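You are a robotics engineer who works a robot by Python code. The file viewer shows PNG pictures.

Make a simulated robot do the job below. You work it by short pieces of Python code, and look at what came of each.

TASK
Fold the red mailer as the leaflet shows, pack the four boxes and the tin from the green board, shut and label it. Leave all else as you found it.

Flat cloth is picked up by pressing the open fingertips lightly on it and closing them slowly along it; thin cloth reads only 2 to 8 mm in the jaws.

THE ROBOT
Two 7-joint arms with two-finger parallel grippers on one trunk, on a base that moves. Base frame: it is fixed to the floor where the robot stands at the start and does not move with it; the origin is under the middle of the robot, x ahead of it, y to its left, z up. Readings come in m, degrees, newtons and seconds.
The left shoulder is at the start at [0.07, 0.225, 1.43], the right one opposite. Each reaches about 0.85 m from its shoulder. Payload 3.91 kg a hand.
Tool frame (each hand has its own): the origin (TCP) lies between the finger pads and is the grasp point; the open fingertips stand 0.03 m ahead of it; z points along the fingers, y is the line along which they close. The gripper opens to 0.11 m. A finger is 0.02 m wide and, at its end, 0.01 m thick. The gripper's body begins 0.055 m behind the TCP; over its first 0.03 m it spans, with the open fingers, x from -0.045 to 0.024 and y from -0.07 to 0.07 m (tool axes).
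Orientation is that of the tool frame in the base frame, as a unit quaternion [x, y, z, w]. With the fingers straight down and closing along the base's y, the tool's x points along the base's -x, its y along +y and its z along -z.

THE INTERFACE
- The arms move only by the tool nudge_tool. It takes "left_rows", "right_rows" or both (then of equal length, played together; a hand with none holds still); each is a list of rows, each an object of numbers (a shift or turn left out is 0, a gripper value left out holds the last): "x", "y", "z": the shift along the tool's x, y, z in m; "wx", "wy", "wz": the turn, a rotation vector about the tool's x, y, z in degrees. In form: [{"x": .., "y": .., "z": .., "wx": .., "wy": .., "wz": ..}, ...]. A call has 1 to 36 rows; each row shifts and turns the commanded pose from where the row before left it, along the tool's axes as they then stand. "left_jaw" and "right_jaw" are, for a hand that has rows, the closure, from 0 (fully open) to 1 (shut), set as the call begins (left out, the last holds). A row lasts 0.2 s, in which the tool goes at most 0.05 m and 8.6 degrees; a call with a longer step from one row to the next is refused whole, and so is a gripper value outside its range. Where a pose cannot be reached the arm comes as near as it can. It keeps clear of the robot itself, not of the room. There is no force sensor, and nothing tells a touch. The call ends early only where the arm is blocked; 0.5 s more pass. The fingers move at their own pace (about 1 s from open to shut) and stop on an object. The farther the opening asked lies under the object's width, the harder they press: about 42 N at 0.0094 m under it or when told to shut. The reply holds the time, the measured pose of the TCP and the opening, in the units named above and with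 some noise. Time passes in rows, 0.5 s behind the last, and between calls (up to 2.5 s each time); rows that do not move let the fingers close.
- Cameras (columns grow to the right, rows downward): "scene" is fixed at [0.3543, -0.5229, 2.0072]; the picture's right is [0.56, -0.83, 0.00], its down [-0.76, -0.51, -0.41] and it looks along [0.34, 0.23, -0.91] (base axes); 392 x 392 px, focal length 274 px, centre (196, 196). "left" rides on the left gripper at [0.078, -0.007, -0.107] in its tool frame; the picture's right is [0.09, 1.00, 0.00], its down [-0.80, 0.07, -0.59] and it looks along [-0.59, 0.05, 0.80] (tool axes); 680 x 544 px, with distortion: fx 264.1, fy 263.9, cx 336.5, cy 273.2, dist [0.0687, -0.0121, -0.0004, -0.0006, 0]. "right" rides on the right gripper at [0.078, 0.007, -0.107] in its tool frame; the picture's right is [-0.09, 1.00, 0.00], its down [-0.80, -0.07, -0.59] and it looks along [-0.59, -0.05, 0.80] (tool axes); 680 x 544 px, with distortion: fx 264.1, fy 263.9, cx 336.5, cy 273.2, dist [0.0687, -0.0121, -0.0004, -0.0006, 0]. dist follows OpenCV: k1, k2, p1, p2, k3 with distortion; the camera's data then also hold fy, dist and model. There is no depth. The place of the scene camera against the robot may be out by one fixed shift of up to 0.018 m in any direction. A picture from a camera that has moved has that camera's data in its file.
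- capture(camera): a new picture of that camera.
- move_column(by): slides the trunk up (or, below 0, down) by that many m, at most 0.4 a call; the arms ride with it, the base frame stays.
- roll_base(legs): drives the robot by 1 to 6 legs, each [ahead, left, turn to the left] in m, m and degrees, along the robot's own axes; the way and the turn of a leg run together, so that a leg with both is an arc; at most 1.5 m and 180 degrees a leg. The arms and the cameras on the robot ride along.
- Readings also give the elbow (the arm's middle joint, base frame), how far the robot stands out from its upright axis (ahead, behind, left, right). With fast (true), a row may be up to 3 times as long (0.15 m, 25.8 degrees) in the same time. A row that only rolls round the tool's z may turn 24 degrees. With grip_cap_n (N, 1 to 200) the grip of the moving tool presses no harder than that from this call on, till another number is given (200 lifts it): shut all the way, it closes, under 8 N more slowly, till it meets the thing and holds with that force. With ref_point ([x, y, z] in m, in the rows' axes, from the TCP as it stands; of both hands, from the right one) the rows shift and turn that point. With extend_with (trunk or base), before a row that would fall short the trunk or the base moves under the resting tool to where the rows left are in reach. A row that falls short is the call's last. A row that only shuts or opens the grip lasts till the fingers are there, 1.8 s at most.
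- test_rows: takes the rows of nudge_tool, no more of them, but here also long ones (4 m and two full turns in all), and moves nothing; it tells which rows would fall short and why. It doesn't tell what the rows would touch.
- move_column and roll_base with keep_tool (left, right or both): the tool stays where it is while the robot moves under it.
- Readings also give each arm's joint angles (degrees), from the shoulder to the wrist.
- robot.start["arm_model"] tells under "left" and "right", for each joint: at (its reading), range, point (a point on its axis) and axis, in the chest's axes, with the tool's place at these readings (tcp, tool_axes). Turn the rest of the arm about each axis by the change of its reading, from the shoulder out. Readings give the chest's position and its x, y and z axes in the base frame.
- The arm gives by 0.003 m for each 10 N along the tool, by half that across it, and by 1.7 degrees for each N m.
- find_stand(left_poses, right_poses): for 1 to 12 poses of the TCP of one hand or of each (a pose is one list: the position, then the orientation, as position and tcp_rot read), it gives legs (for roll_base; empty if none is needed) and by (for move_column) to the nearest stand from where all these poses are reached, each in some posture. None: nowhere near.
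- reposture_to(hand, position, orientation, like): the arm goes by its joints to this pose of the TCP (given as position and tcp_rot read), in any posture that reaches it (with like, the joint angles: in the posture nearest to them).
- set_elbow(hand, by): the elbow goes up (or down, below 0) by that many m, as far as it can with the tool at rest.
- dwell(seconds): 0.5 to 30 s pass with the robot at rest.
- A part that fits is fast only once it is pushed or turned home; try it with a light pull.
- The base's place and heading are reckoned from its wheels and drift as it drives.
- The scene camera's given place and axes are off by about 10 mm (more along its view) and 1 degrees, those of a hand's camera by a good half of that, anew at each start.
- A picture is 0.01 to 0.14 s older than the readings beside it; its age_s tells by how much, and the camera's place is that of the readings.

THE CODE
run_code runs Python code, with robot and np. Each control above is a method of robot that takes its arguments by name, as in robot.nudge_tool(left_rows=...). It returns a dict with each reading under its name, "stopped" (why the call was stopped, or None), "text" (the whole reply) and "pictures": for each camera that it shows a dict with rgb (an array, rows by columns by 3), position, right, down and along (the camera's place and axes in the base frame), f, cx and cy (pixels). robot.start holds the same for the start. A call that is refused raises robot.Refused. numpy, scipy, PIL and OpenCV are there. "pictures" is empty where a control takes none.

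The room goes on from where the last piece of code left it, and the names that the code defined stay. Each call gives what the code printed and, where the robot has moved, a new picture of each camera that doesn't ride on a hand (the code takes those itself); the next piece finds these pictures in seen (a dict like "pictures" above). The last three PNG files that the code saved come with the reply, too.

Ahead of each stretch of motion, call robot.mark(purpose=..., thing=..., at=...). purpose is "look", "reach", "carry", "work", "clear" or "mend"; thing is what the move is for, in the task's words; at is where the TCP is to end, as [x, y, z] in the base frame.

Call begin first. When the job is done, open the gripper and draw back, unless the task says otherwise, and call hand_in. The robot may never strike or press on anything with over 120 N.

Request:
begin()

```text
The code runs in /workdir/runs/start0.
clock: 0.0
left_position: [0.458, 0.4091, 1.0423]
left_tcp_rot: [0.0, 1.0, 0.0, -0.002]
left_gripper_width: 0.11
left_joint angles: [8.9, 10.9, 15.7, 96.1, 24.8, -109.3, -40.9]
left_elbow: [0.1358, 0.2849, 1.1435]
right_position: [0.3668, -0.0805, 1.0113]
right_tcp_rot: [0.0, 1.0, 0.0, -0.001]
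right_gripper_width: 0.1104
right_joint angles: [-7.9, 4.3, -26.2, 113.5, 1.3, -104.5, 25.3]
right_elbow: [0.0479, -0.2392, 1.1319]
trunk travel left (down, up): [-0.925, 0.015]
robot x, y, heading: [-0.0, -0.0017, -0.1]
stands out: [0.511, 0.265, 0.479, 0.304]
chest position: [0.0043, 0.0025, 1.4288]
chest axes: [[1.0, 0.0, -0.0028], [0.0, 1.0, -0.001], [0.0028, 0.001, 1.0]]
at 0 s; pictures: scene
```

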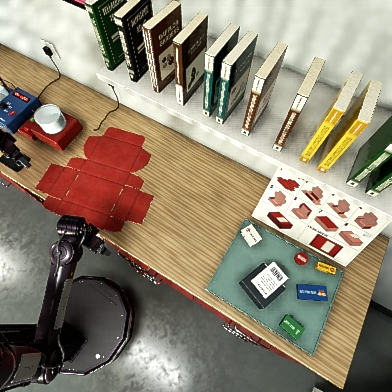

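```python
from PIL import Image
import json, cv2
print(robot.start.keys())
print(robot.start['text'])
print(json.dumps(robot.start['arm_model'], default=str)[:4000])
def save(p,name,scale=1):
    im=Image.fromarray(p['rgb'])
    if scale!=1: im=im.resize((int(im.width*scale),int(im.height*scale)),Image.LANCZOS)
    im.save(name)
P={}
for c in ['scene','left','right']:
    r=robot.capture(camera=c)
    P[c]=r['pictures'][c]
    print(c,{k:v for k,v in P[c].items() if k!='rgb'})
save(P['scene'],'scene.png',3); save(P['left'],'left.png',1.5); save(P['right'],'right.png',1.5)
print([m for m in dir(robot) if not m.startswith('_')])
```

```text
dict_keys(['stopped', 'text', 'clock', 'left_position', 'left_tcp_rot', 'left_gripper_width', 'left_joint angles', 'left_elbow', 'right_position', 'right_tcp_rot', 'right_gripper_width', 'right_joint angles', 'right_elbow', 'trunk travel left (down, up)', 'robot x, y, heading', 'stands out', 'chest position', 'chest axes', 'pictures', 'arm_model'])
clock: 0.0
left_position: [0.458, 0.4091, 1.0423]
left_tcp_rot: [0.0, 1.0, 0.0, -0.002]
left_gripper_width: 0.11
left_joint angles: [8.9, 10.9, 15.7, 96.1, 24.8, -109.3, -40.9]
left_elbow: [0.1358, 0.2849, 1.1435]
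right_position: [0.3668, -0.0805, 1.0113]
right_tcp_rot: [0.0, 1.0, 0.0, -0.001]
right_gripper_width: 0.1104
right_joint angles: [-7.9, 4.3, -26.2, 113.5, 1.3, -104.5, 25.3]
right_elbow: [0.0479, -0.2392, 1.1319]
trunk travel left (down, up): [-0.925, 0.015]
robot x, y, heading: [-0.0, -0.0017, -0.1]
stands out: [0.511, 0.265, 0.479, 0.304]
chest position: [0.0043, 0.0025, 1.4288]
chest axes: [[1.0, 0.0, -0.0028], [0.0, 1.0, -0.001], [0.0028, 0.001, 1.0]]
{"left": {"at": [8.88, 10.9, 15.75, 96.12, 24.76, -109.28, -40.91], "range": [[-66.0, 170.0], [-23.0, 147.0], [-147.0, 147.0], [2.0, 144.0], [-84.0, 84.0], [-115.0, 115.0], [-172.0, 172.0]], "point": [[0.066, 0.1536, 0.0005], [0.066, 0.2236, 0.0006], [0.0799, 0.2407, -0.0867], [0.1312, 0.2859, -0.2862], [0.3986, 0.36, -0.2184], [0.452, 0.4063, -0.1933], [0.4523, 0.4064, -0.2483]], "axis": [[0.0, -1.0, -0.001], [0.9876, -0.0002, 0.1571], [-0.1542, -0.1901, 0.9696], [0.2966, -0.945, -0.1381], [-0.2538, -0.2174, 0.9425], [0.655, -0.7556, 0.0021], [-0.0045, -0.0012, 1.0]], "slides": [false, false, false, false, false, false, false], "tcp": [0.4529, 0.4065, -0.3833], "tool_axes": [[-1.0, -0.0001, -0.0045], [-0.0001, 1.0, 0.0012], [0.0045, 0.0012, -1.0]]}, "right": {"at": [-7.88, 4.31, -26.24, 113.54, 1.28, -104.49, 25.33], "range": [[-66.0, 170.0], [-23.0, 147.0], [-147.0, 147.0], [2.0, 144.0], [-84.0, 84.0], [-115.0, 115.0], [-172.0, 172.0]], "point": [[0.066, -0.1564, 0.0002], [0.066, -0.2264, 0.0001], [0.054, -0.2331, -0.0888], [0.0436, -0.2399, -0.2994], [0.2945, -0.114, -0.2462], [0.36, -0.083, -0.2271], [0.3603, -0.0829, -0.2821]], "axis": [[0.0, -1.0, -0.001], [-0.9909, -0.0001, 0.1343], [-0.1339, -0.0742, -0.9882], [0.4472, -0.8944, 0.0066], [0.2304, 0.1081, -0.9671], [0.4278, -0.9039, 0.0009], [0.0044, 0.0011, -1.0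]], "slides": [false, false, false, false, false, false, false], "tcp": [0.3609, -0.0828, -0.4171], "tool_axes": [[-1.0, 0.0, -0.0044], [0.0, 1.0, 0.0011], [0.0044, 0.0011, -1.0]]}}
scene {'position': array([ 0.3543, -0.5229,  2.0072]), 'right': array([ 0.5554, -0.8316,  0.    ]), 'down': array([-0.7597, -0.5073, -0.4068]), 'along': array([ 0.3383,  0.2259, -0.9135]), 'f': 274.3, 'cx': 196.0, 'cy': 196.0, 'age_s': 0.049}
left {'position': array([0.3816, 0.401 , 1.1495]), 'right': array([-8.780e-02,  9.961e-01, -5.000e-04]), 'down': array([0.802, 0.071, 0.593]), 'along': array([ 0.5908,  0.0517, -0.8051]), 'f': 264.1, 'cx': 336.5, 'cy': 273.2, 'fy': 263.9, 'dist': array([ 0.0687, -0.0121, -0.0004, -0.0006,  0.    ]), 'model': 'radial', 'age_s': 0.052}
right {'position': array([ 0.2908, -0.0738,  1.1191]), 'right': array([ 0.09  ,  0.9959, -0.0025]), 'down': array([ 0.8015, -0.0709,  0.5937]), 'along': array([ 0.5911, -0.0554, -0.8047]), 'f': 264.1, 'cx': 336.5, 'cy': 273.2, 'fy': 263.9, 'dist': array([ 0.0687, -0.0121, -0.0004, -0.0006,  0.    ]), 'model': 'radial', 'age_s': 0.031}
['Refused', 'start']
at 0 s; pictures: scene.png, left.png, right.png
```

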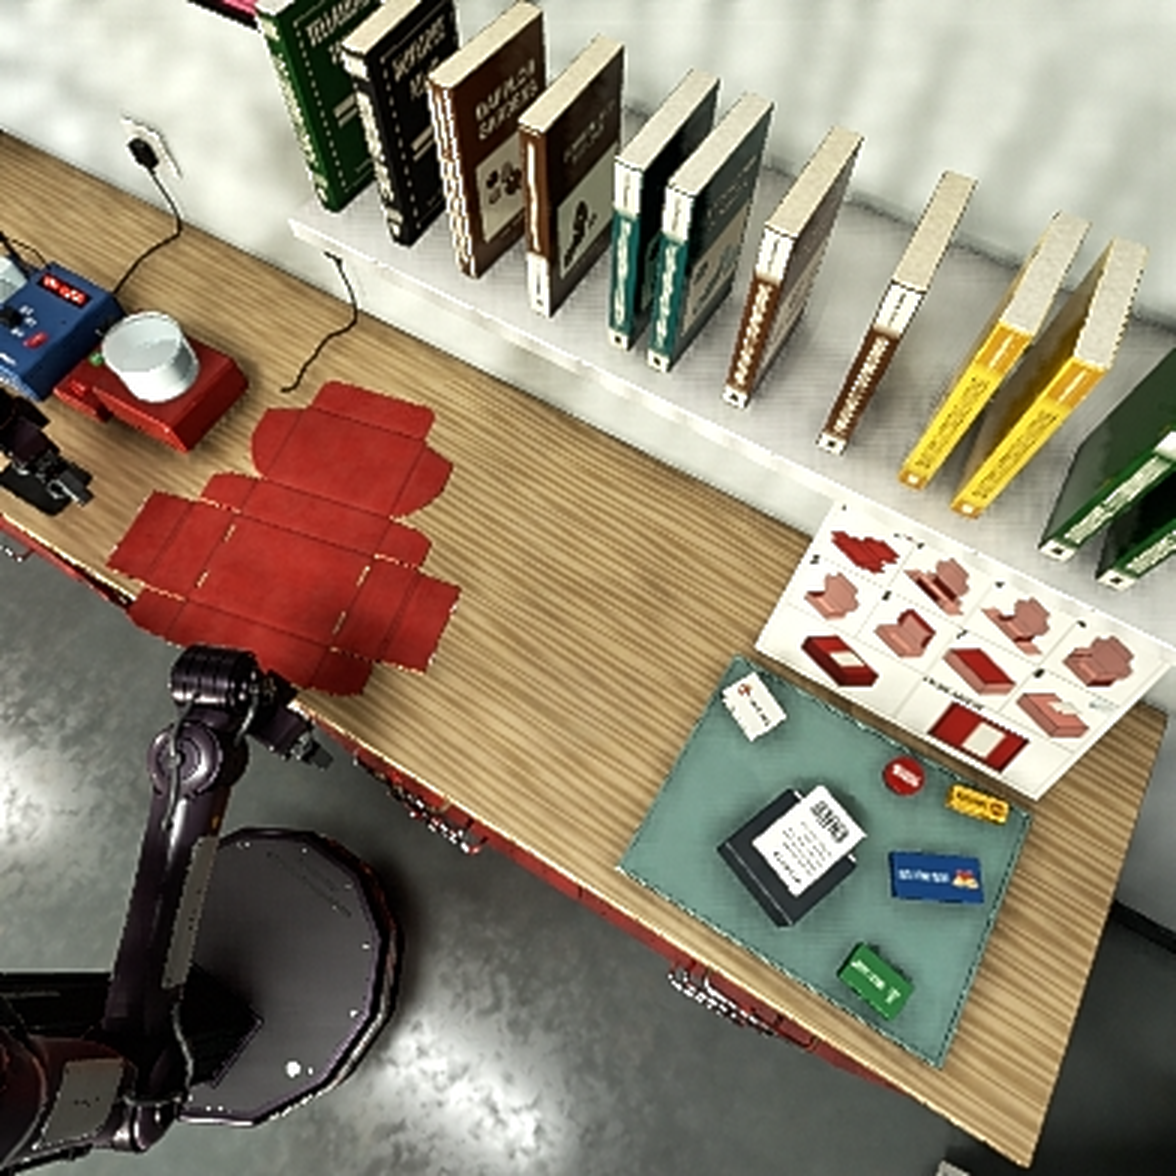

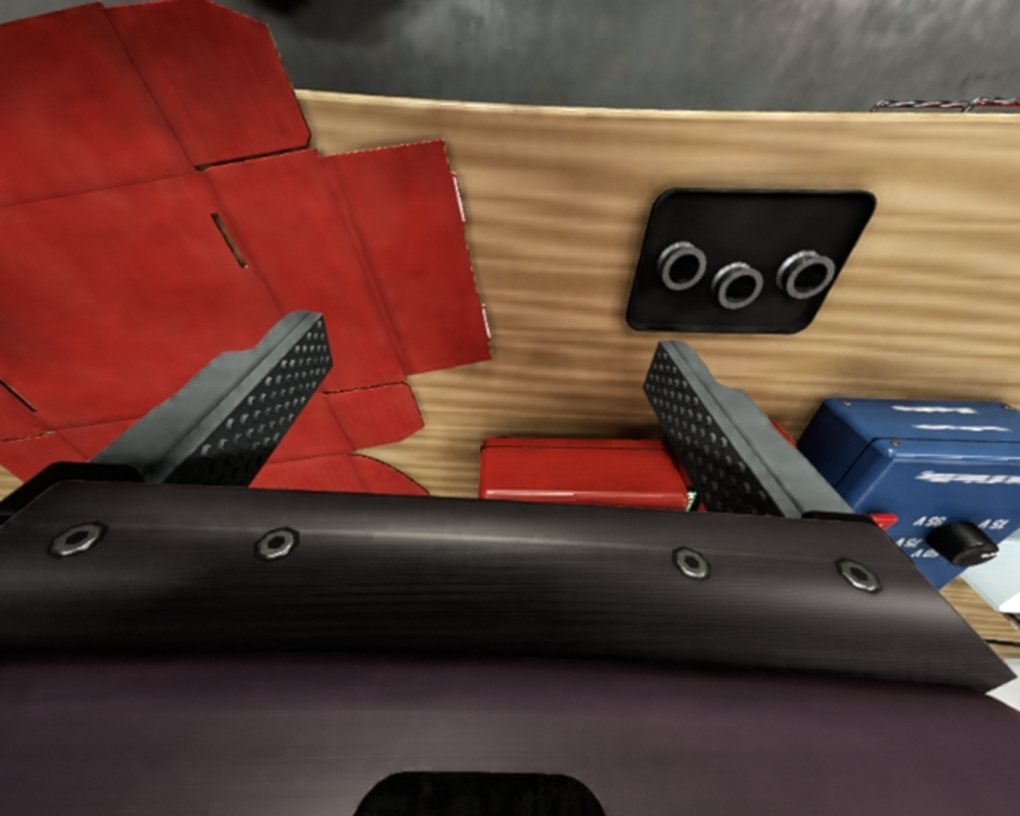

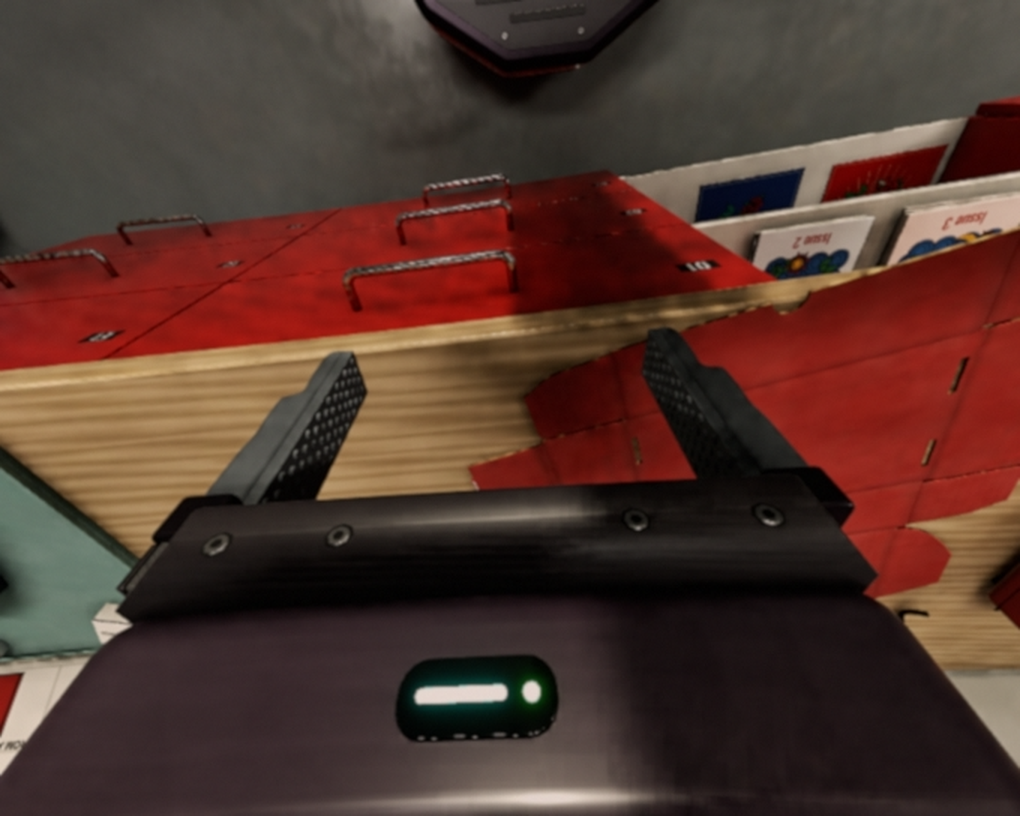

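```python
def cap(c,n=1):
    ps=[robot.capture(camera=c) for i in range(n)]
    p=dict(ps[-1]['pictures'][c])
    p['rgb']=np.mean([q['pictures'][c]['rgb'].astype(float) for q in ps],0).round().astype(np.uint8)
    p['clock']=ps[-1].get('clock')
    return p
S0=cap('scene',8)
print(S0['clock'])
def crop(p,box,name,scale=6):
    im=Image.fromarray(p['rgb']).crop(box)
    im=im.resize((int(im.width*scale),int(im.height*scale)),Image.BICUBIC); im.save(name)
crop(S0,(245,160,392,275),'leaf.png',8)
crop(S0,(25,115,165,240),'blank.png',8)
crop(S0,(200,210,350,362),'board.png',7)
```

```text
None
at 0 s; pictures: leaf.png, blank.png, board.png
```

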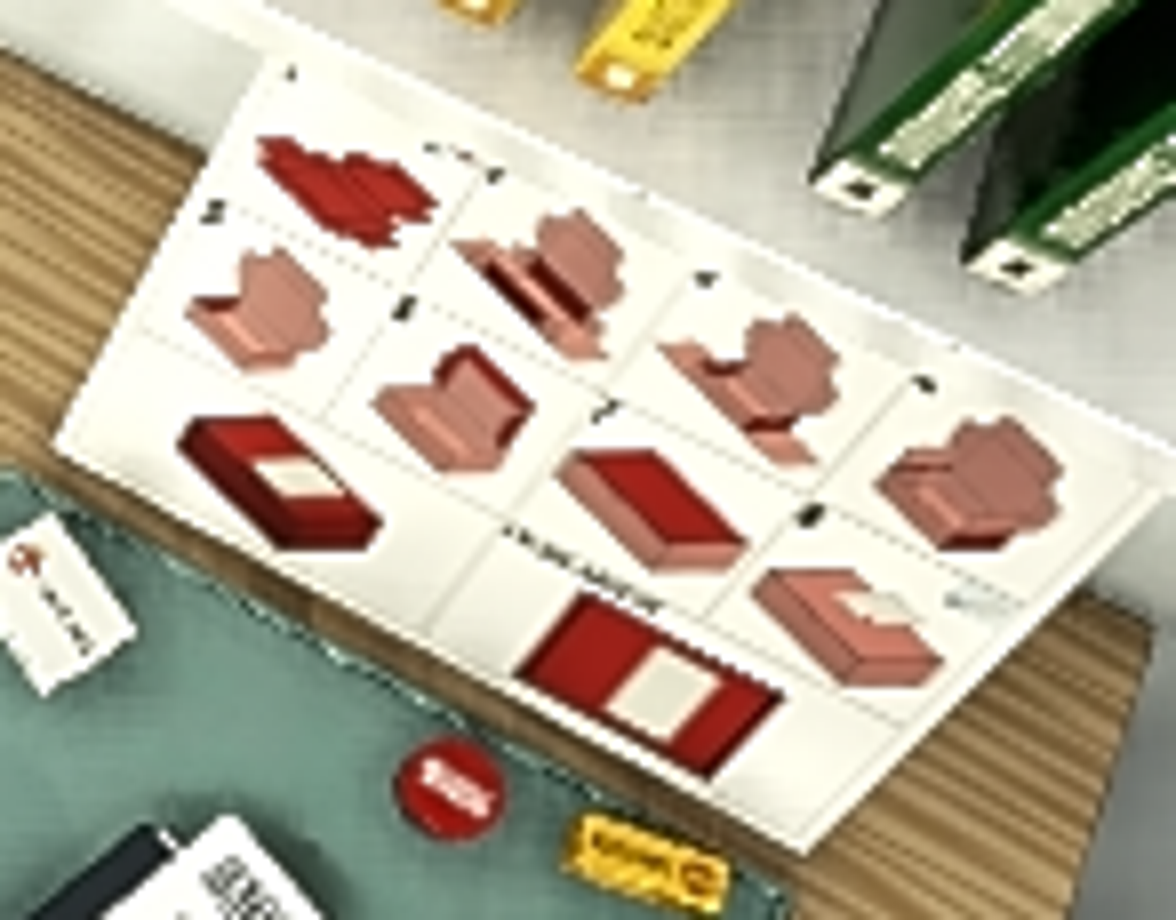

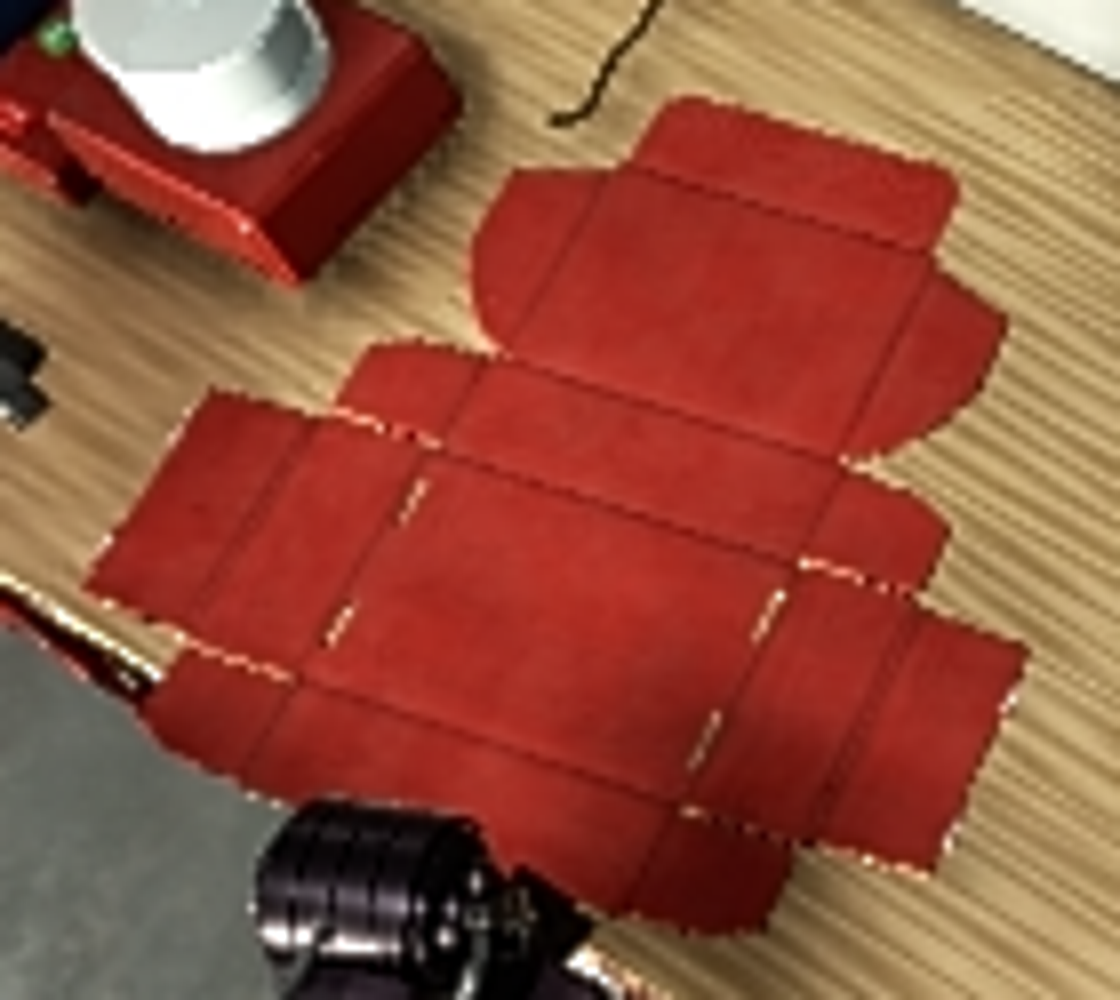

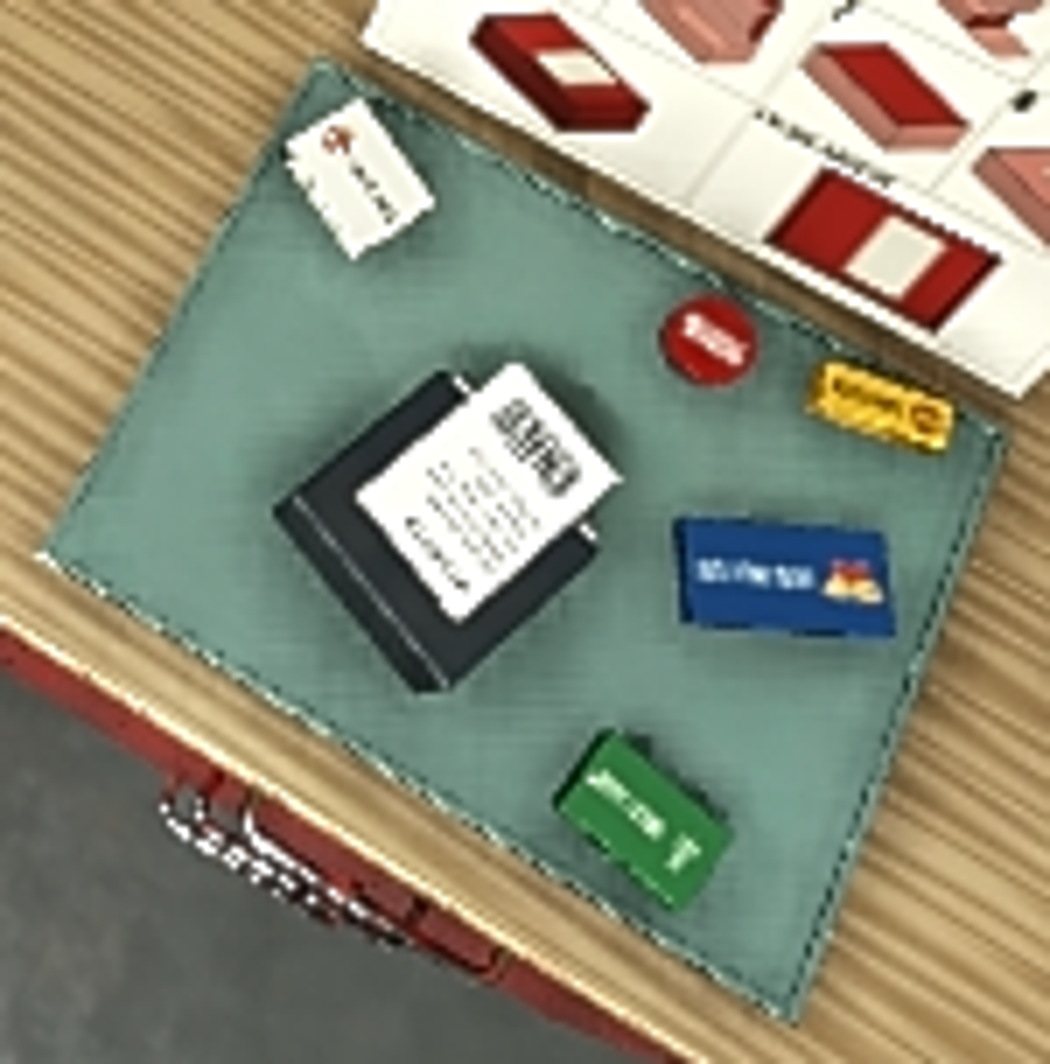

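```python
from scipy.spatial.transform import Rotation as Rot
from scipy.optimize import least_squares
L0=cap('left',6); R0=cap('right',6)
def Kd(p):
    K=np.array([[p['f'],0,p['cx']],[0,p.get('fy',p['f']),p['cy']],[0,0,1.]])
    return K,np.array(p.get('dist',np.zeros(5)),float)
def Rc(p):
    M=np.array([p['right'],p['down'],p['along']],float)
    u,s,vt=np.linalg.svd(M); return u@vt
def proj(p,X):
    X=np.atleast_2d(np.array(X,float)); K,d=Kd(p)
    c=(X-p['position'])@Rc(p).T
    x=c[:,0]/c[:,2]; y=c[:,1]/c[:,2]; r2=x*x+y*y
    k=1+d[0]*r2+d[1]*r2**2+d[4]*r2**3
    xd=x*k+2*d[2]*x*y+d[3]*(r2+2*x*x); yd=y*k+d[2]*(r2+2*y*y)+2*d[3]*x*y
    uv=np.c_[K[0,0]*xd+K[0,2],K[1,1]*yd+K[1,2]]
    uv[(c[:,2]<=0.005)|(r2>4.5)]=-1e4
    return uv
def ray(p,uv):
    K,d=Kd(p)
    n=cv2.undistortPointsIter(np.array(uv,float).reshape(-1,1,2),K,d,None,None,(cv2.TERM_CRITERIA_COUNT|cv2.TERM_CRITERIA_EPS,50,1e-9)).reshape(-1,2)
    v=np.c_[n,np.ones(len(n))]@Rc(p); return v/np.linalg.norm(v,axis=1,keepdims=True)
def onz(p,uv,z):
    v=ray(p,uv); t=(z-p['position'][2])/v[:,2]; return p['position']+v*t[:,None]
def tri(obs):
    A=np.zeros((3,3));b=np.zeros(3)
    for p,uv in obs:
        v=ray(p,uv)[0]; M=np.eye(3)-np.outer(v,v); A+=M;b+=M@p['position']
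    X=np.linalg.solve(A,b)
    return X,[np.round(proj(p,X)[0]-uv,1) for p,uv in obs]
def ortho(p,z,xr,yr,res=0.0005,name=None,grid=0.05):
    xs=np.arange(xr[1],xr[0],-res); ys=np.arange(yr[1],yr[0],-res)
    Y,X=np.meshgrid(ys,xs)
    uv=proj(p,np.c_[X.ravel(),Y.ravel(),np.full(X.size,z)]).astype(np.float32)
    im=cv2.remap(p['rgb'],uv[:,0].reshape(X.shape),uv[:,1].reshape(X.shape),cv2.INTER_CUBIC)
    if grid:
        for x in np.arange(np.ceil(xr[0]/grid)*grid,xr[1],grid):
            r=int(round((xr[1]-x)/res)); cv2.putText(im,'%.2f'%x,(2,r-2),0,0.4,(0,255,255),1)
            for y in np.arange(np.ceil(yr[0]/grid)*grid,yr[1],grid):
                c=int(round((yr[1]-y)/res)); cv2.drawMarker(im,(c,r),(0,255,255),cv2.MARKER_CROSS,7,1)
        for y in np.arange(np.ceil(yr[0]/grid)*grid,yr[1],grid):
            c=int(round((yr[1]-y)/res)); cv2.putText(im,'%.2f'%y,(c+2,12),0,0.4,(0,255,255),1)
    if name: Image.fromarray(im).save(name)
    return im
crop(L0,(0,0,360,340),'l.png',3.5)
crop(R0,(300,130,680,440),'r.png',3.5)
```

```text
at 0 s; pictures: l.png, r.png
```

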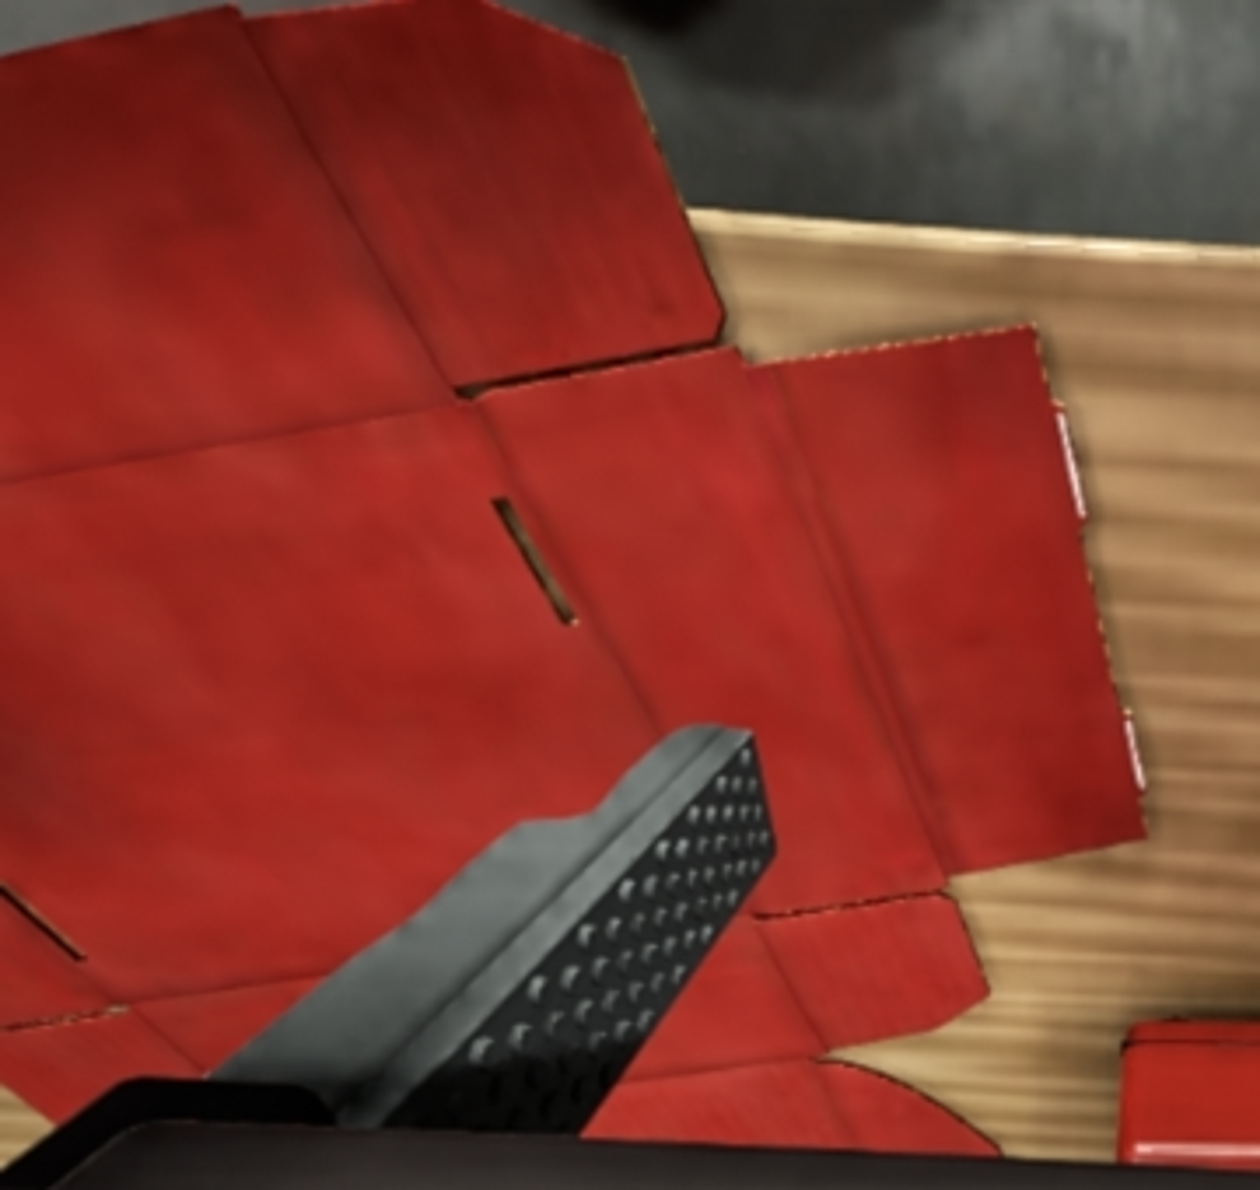

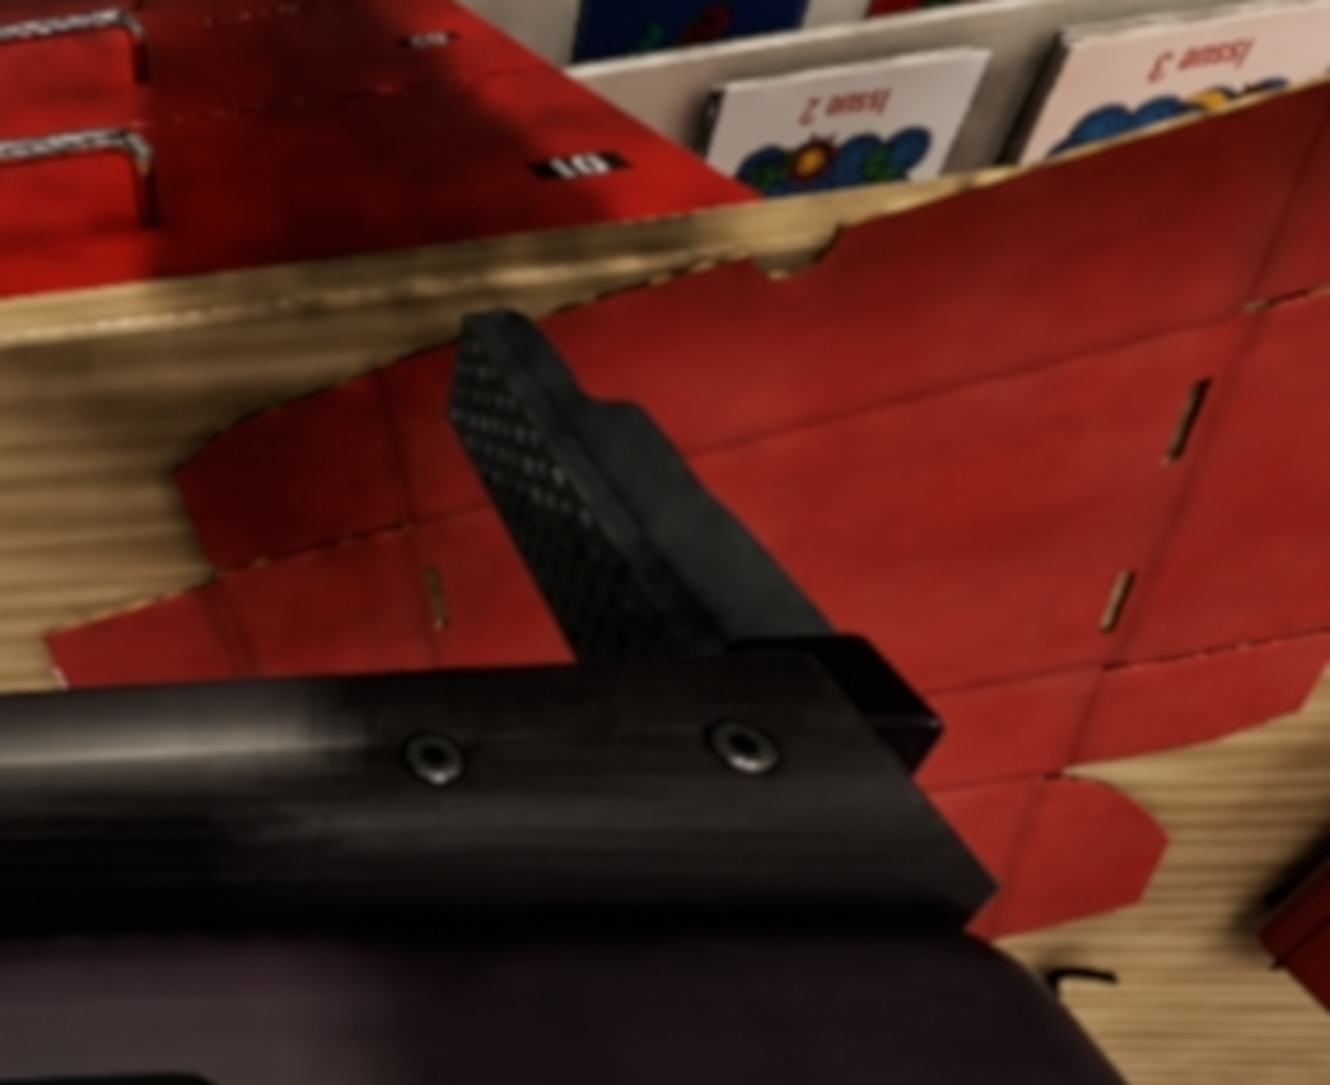

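```python
def cp(box,s,u,v): return np.array([box[0]+u/s-0.5,box[1]+v/s-0.5])
lb=(0,0);rb=(300,130);sb=(25,115)
pts={
'slotFL_f':[(L0,cp(lb,3.5,498,498)),(R0,cp(rb,3.5,1204,380)),(S0,cp(sb,8,330,645))],
'slotFL_b':[(L0,cp(lb,3.5,571,623)),(R0,cp(rb,3.5,1171,463)),(S0,cp(sb,8,350,607))],
'cornerFL':[(L0,cp(lb,3.5,460,394)),(R0,cp(rb,3.5,1247,310)),(S0,cp(sb,8,298,679))],
'cornerBL':[(L0,cp(lb,3.5,752,917)),(R0,cp(rb,3.5,1101,669)),(S0,cp(sb,8,443,446))],
'earBLtip':[(L0,cp(lb,3.5,990,992)),(R0,cp(rb,3.5,1303,708)),(S0,cp(sb,8,368,348))],
'lidBL':[(L0,cp(lb,3.5,822,1059)),(R0,cp(rb,3.5,1050,775)),(S0,cp(sb,8,500,357))],
}
for k,o in pts.items():
    X,e=tri(o[:2]); X3,e3=tri(o)
    print(k,X.round(4),e,'|',X3.round(4),e3)
```

```text
slotFL_f [0.455  0.2223 0.868 ] [array([-0.3,  3.7]), array([ 1.5, -3.3])] | [0.452  0.2313 0.8773] [array([3.2, 3.6]), array([23.2, -2.2]), array([3.1, 1.5])]
slotFL_b [0.4862 0.2304 0.867 ] [array([-0.4,  2.5]), array([ 0.8, -2.3])] | [0.4797 0.2388 0.8775] [array([ 0.9, -0. ]), array([23.4, -2.6]), array([3.7, 0.8])]
cornerFL [0.4324 0.2214 0.8677] [array([-0.1,  5.1]), array([ 2.4, -4.3])] | [0.429  0.2307 0.8774] [array([3.1, 3.3]), array([27.1, -4.5]), array([3.5, 1.2])]
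cornerBL [0.5871 0.2612 0.8632] [array([-0. ,  0.1]), array([ 0. , -0.1])] | [0.581  0.2688 0.8735] [array([2.3, 1.2]), array([16.7,  2.5]), array([3. , 1.8])]
earBLtip [0.6175 0.3458 0.8602] [array([-0. ,  0.1]), array([ 0. , -0.1])] | [0.6079 0.3514 0.8728] [array([2.4, 0.7]), array([20.2,  2.4]), array([3.6, 1.7])]
lidBL [0.6564 0.2765 0.8609] [array([ 0.4, -1.1]), array([0.1, 1.2])] | [0.6465 0.2832 0.8725] [array([ 1.7, -0.4]), array([15.9,  3.6]), array([3.2, 1.6])]
at 0 s; pictures: none, as the robot has not moved
```

```python
ZT=0.865
ortho(S0,ZT,(0.3,1.05),(-1.2,0.6),0.00125,'o_s.png',0.1)
ortho(L0,ZT,(0.33,0.88),(-0.2,0.55),0.0006,'o_l.png')
ortho(R0,ZT,(0.33,0.88),(-0.2,0.55),0.0006,'o_r.png')
```

```text
at 0 s; pictures: o_s.png, o_l.png, o_r.png
```

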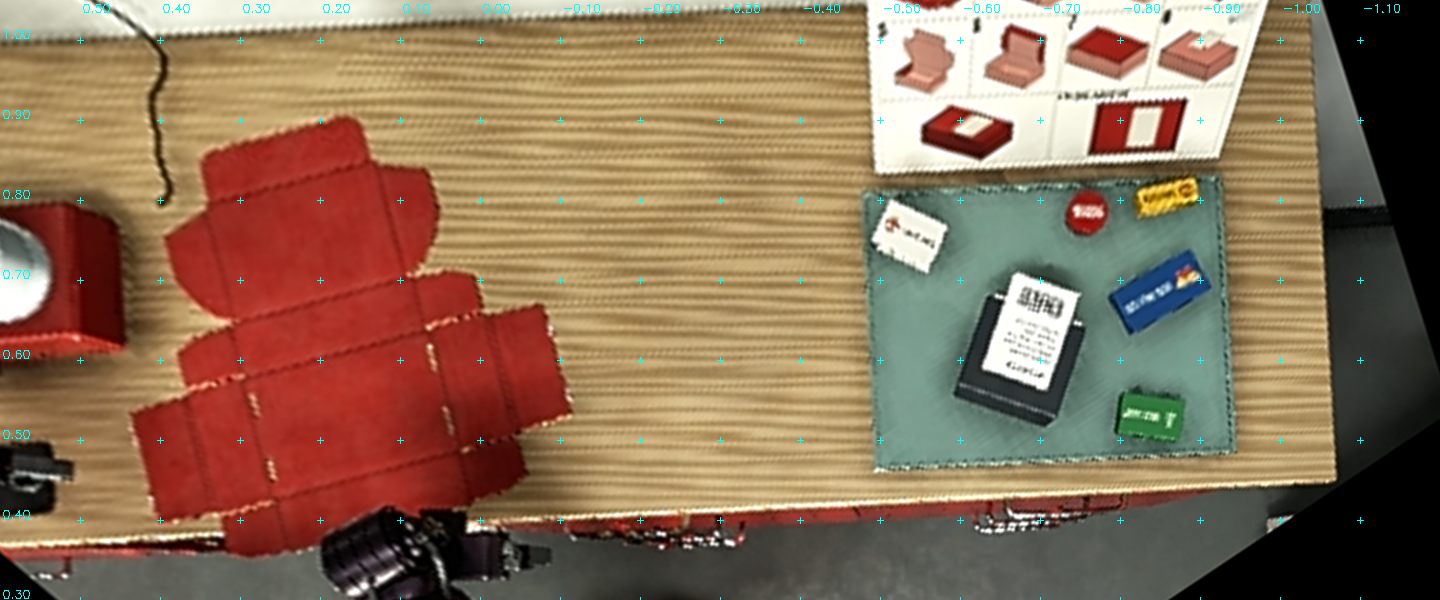

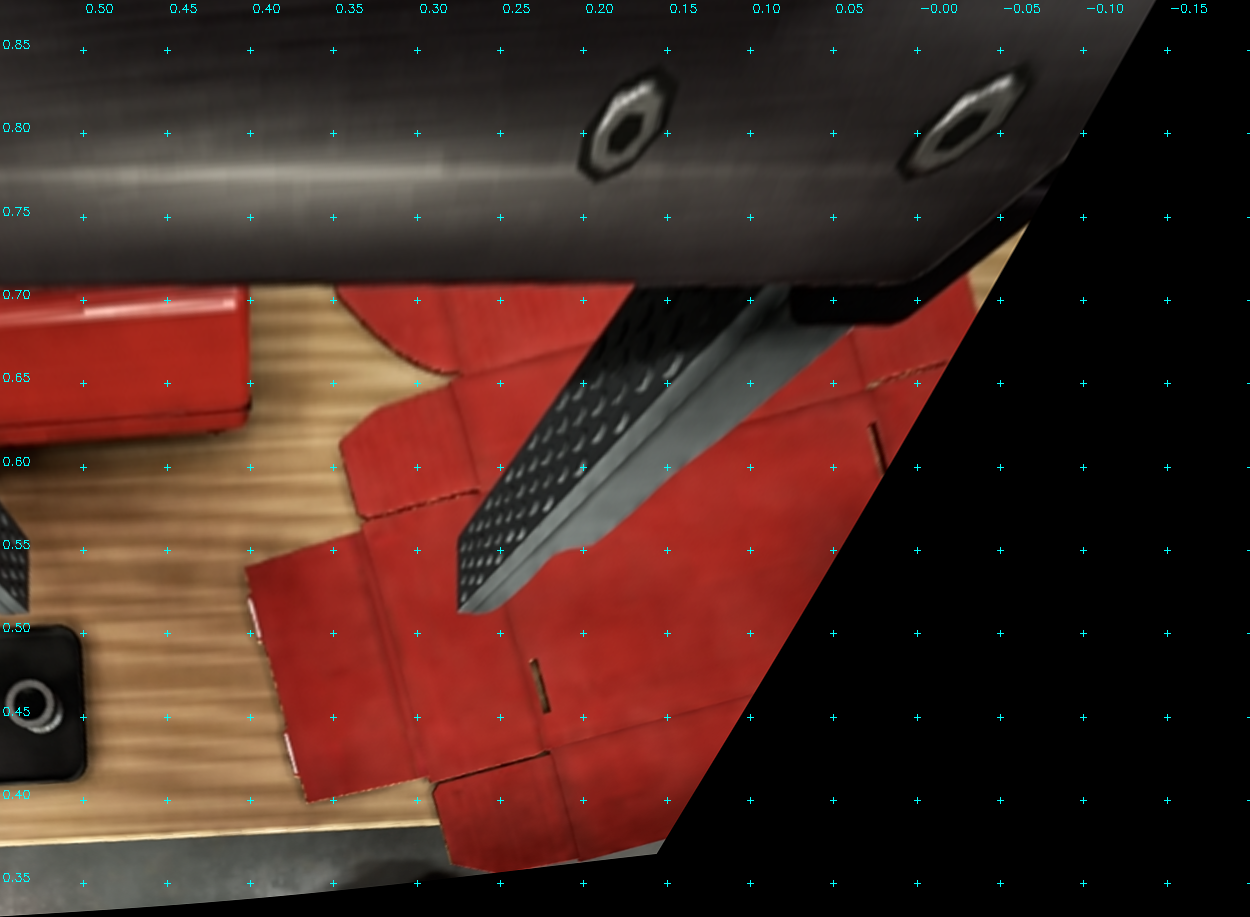

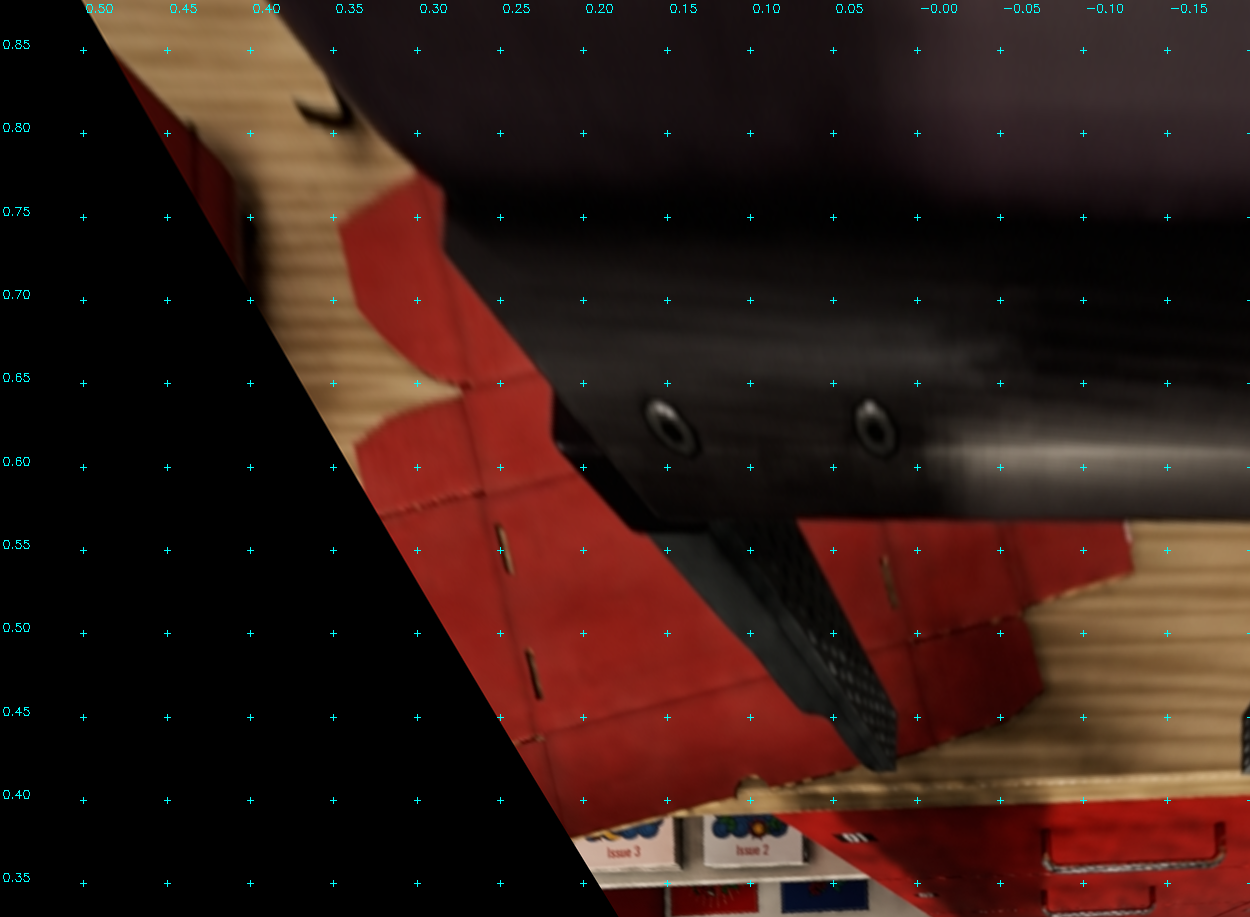

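```python
st=robot.start
def T_of(r,h):
    return np.array(r[h+'_position'],float),Rot.from_quat(r[h+'_tcp_rot']).as_matrix()
def overlay(p,segs,box,scale,name,pts=None):
    im=np.array(Image.fromarray(p['rgb']).crop(box).resize((int((box[2]-box[0])*scale),int((box[3]-box[1])*scale)),Image.BICUBIC))
    for s in segs:
        a,b=s[0],s[1]; col=s[2] if len(s)>2 else (0,255,0)
        X=np.linspace(a,b,12); uv=proj(p,X)
        if (uv<-5000).any(): continue
        q=((uv-np.array(box[:2])+0.5)*scale-0.5)
        cv2.polylines(im,[np.round(q*8).astype(np.int32)],False,col,1,cv2.LINE_AA,3)
    if name: Image.fromarray(im).save(name)
    return im
for h,p in (('left',L0),('right',R0)):
    t,Rm=T_of(st,h); w=st[h+'_gripper_width']/2
    segs=[]
    for s in (1,-1):
        c=[np.array([x,s*y,0.03]) for x,y in ((0.01,w),(-0.01,w),(-0.01,w+0.01),(0.01,w+0.01))]
        for i in range(4):
            segs.append((t+Rm@c[i],t+Rm@c[(i+1)%4]))
            segs.append((t+Rm@c[i],t+Rm@(c[i]-[0,0,0.06])))
    overlay(p,segs,(20,180,660,400),2.4,h+'_f.png')
    print(h,Rm.T@(p['position']-t),(Rc(p)@Rm).round(4))
```

```text
left [ 0.07682819 -0.0081     -0.10689354] [[ 8.780e-02  9.961e-01  8.000e-04]
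 [-7.996e-01  7.100e-02 -5.963e-01]
 [-5.940e-01  5.170e-02  8.028e-01]]
right [ 0.07621545  0.0067     -0.10764778] [[-0.09    0.9959  0.0023]
 [-0.8004 -0.0709 -0.5953]
 [-0.5927 -0.0554  0.8035]]
at 0 s; pictures: left_f.png, right_f.png
```

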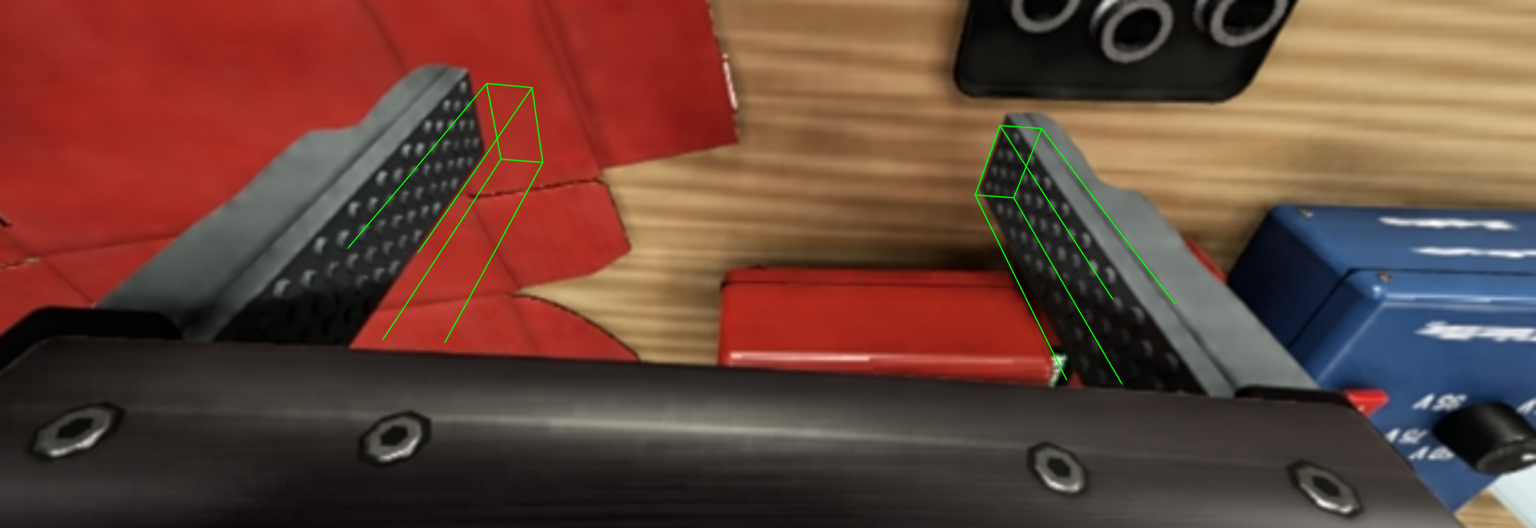

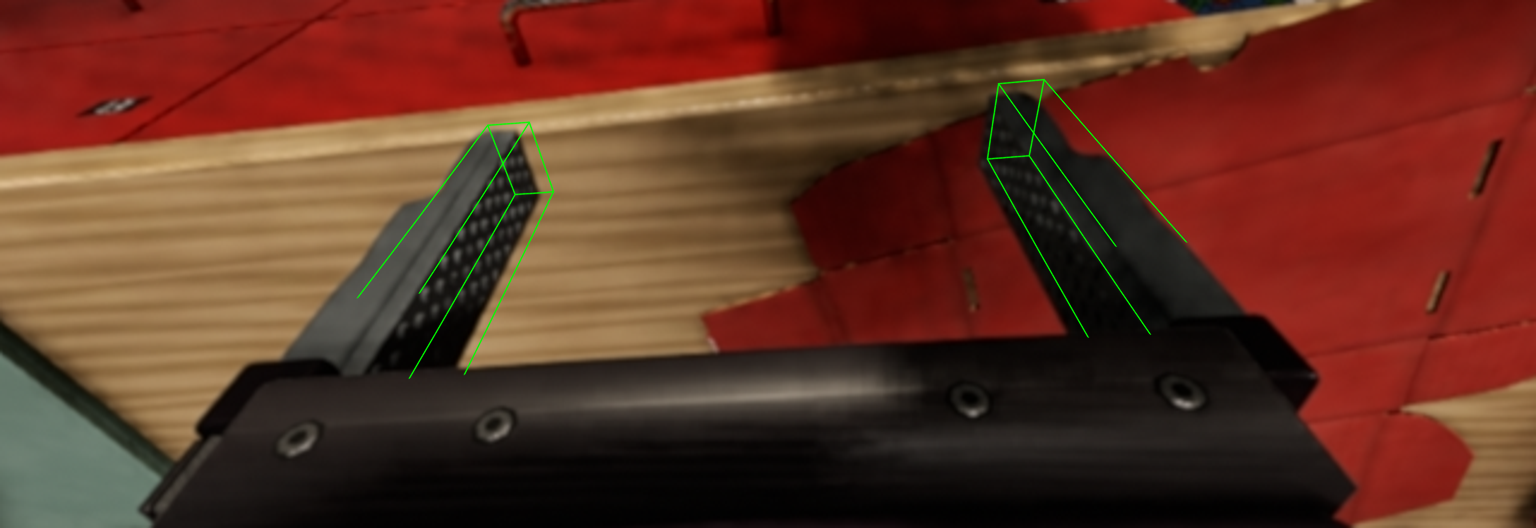

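```python
def zoom(p,centres,half=20,scale=8,name='z.png',gamma=0.7,cols=4,marks=None):
    tiles=[]
    for k,(u,v) in enumerate(centres):
        u=int(round(u));v=int(round(v))
        im=Image.fromarray(p['rgb']).crop((u-half,v-half,u+half,v+half)).resize((2*half*scale,2*half*scale),Image.BICUBIC)
        a=(255*(np.array(im)/255.)**gamma).astype(np.uint8)
        for t in range(-half,half):
            if (u+t)%10==0:
                x=int((t+half+0.5)*scale); cv2.line(a,(x,0),(x,8),(255,255,0),1); cv2.putText(a,str(u+t),(x-12,20),0,0.35,(255,255,0),1)
            if (v+t)%10==0:
                y=int((t+half+0.5)*scale); cv2.line(a,(0,y),(8,y),(255,255,0),1); cv2.putText(a,str(v+t),(10,y+4),0,0.35,(255,255,0),1)
        if marks is not None:
            for m in marks:
                x=(m[0]-u+half+0.5)*scale;y=(m[1]-v+half+0.5)*scale
                if 0<=x<a.shape[1] and 0<=y<a.shape[0]: cv2.drawMarker(a,(int(x),int(y)),(0,255,0),cv2.MARKER_CROSS,9,1)
        a[-1]=255;a[:,-1]=255
        tiles.append(a)
    while len(tiles)%cols: tiles.append(np.zeros_like(tiles[0]))
    Image.fromarray(np.vstack([np.hstack(tiles[i:i+cols]) for i in range(0,len(tiles),cols)])).save(name)
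zoom(L0,[(210,226),(440,243),(52,360),(185,362),(461,375),(572,384)],half=26,scale=8,cols=3,name='zl.png')
zoom(R0,[(233,249),(439,234),(145,363),(226,357),(424,346),(512,343)],half=26,scale=8,cols=3,name='zr.png')
```

```text
at 0 s; pictures: zl.png, zr.png
```

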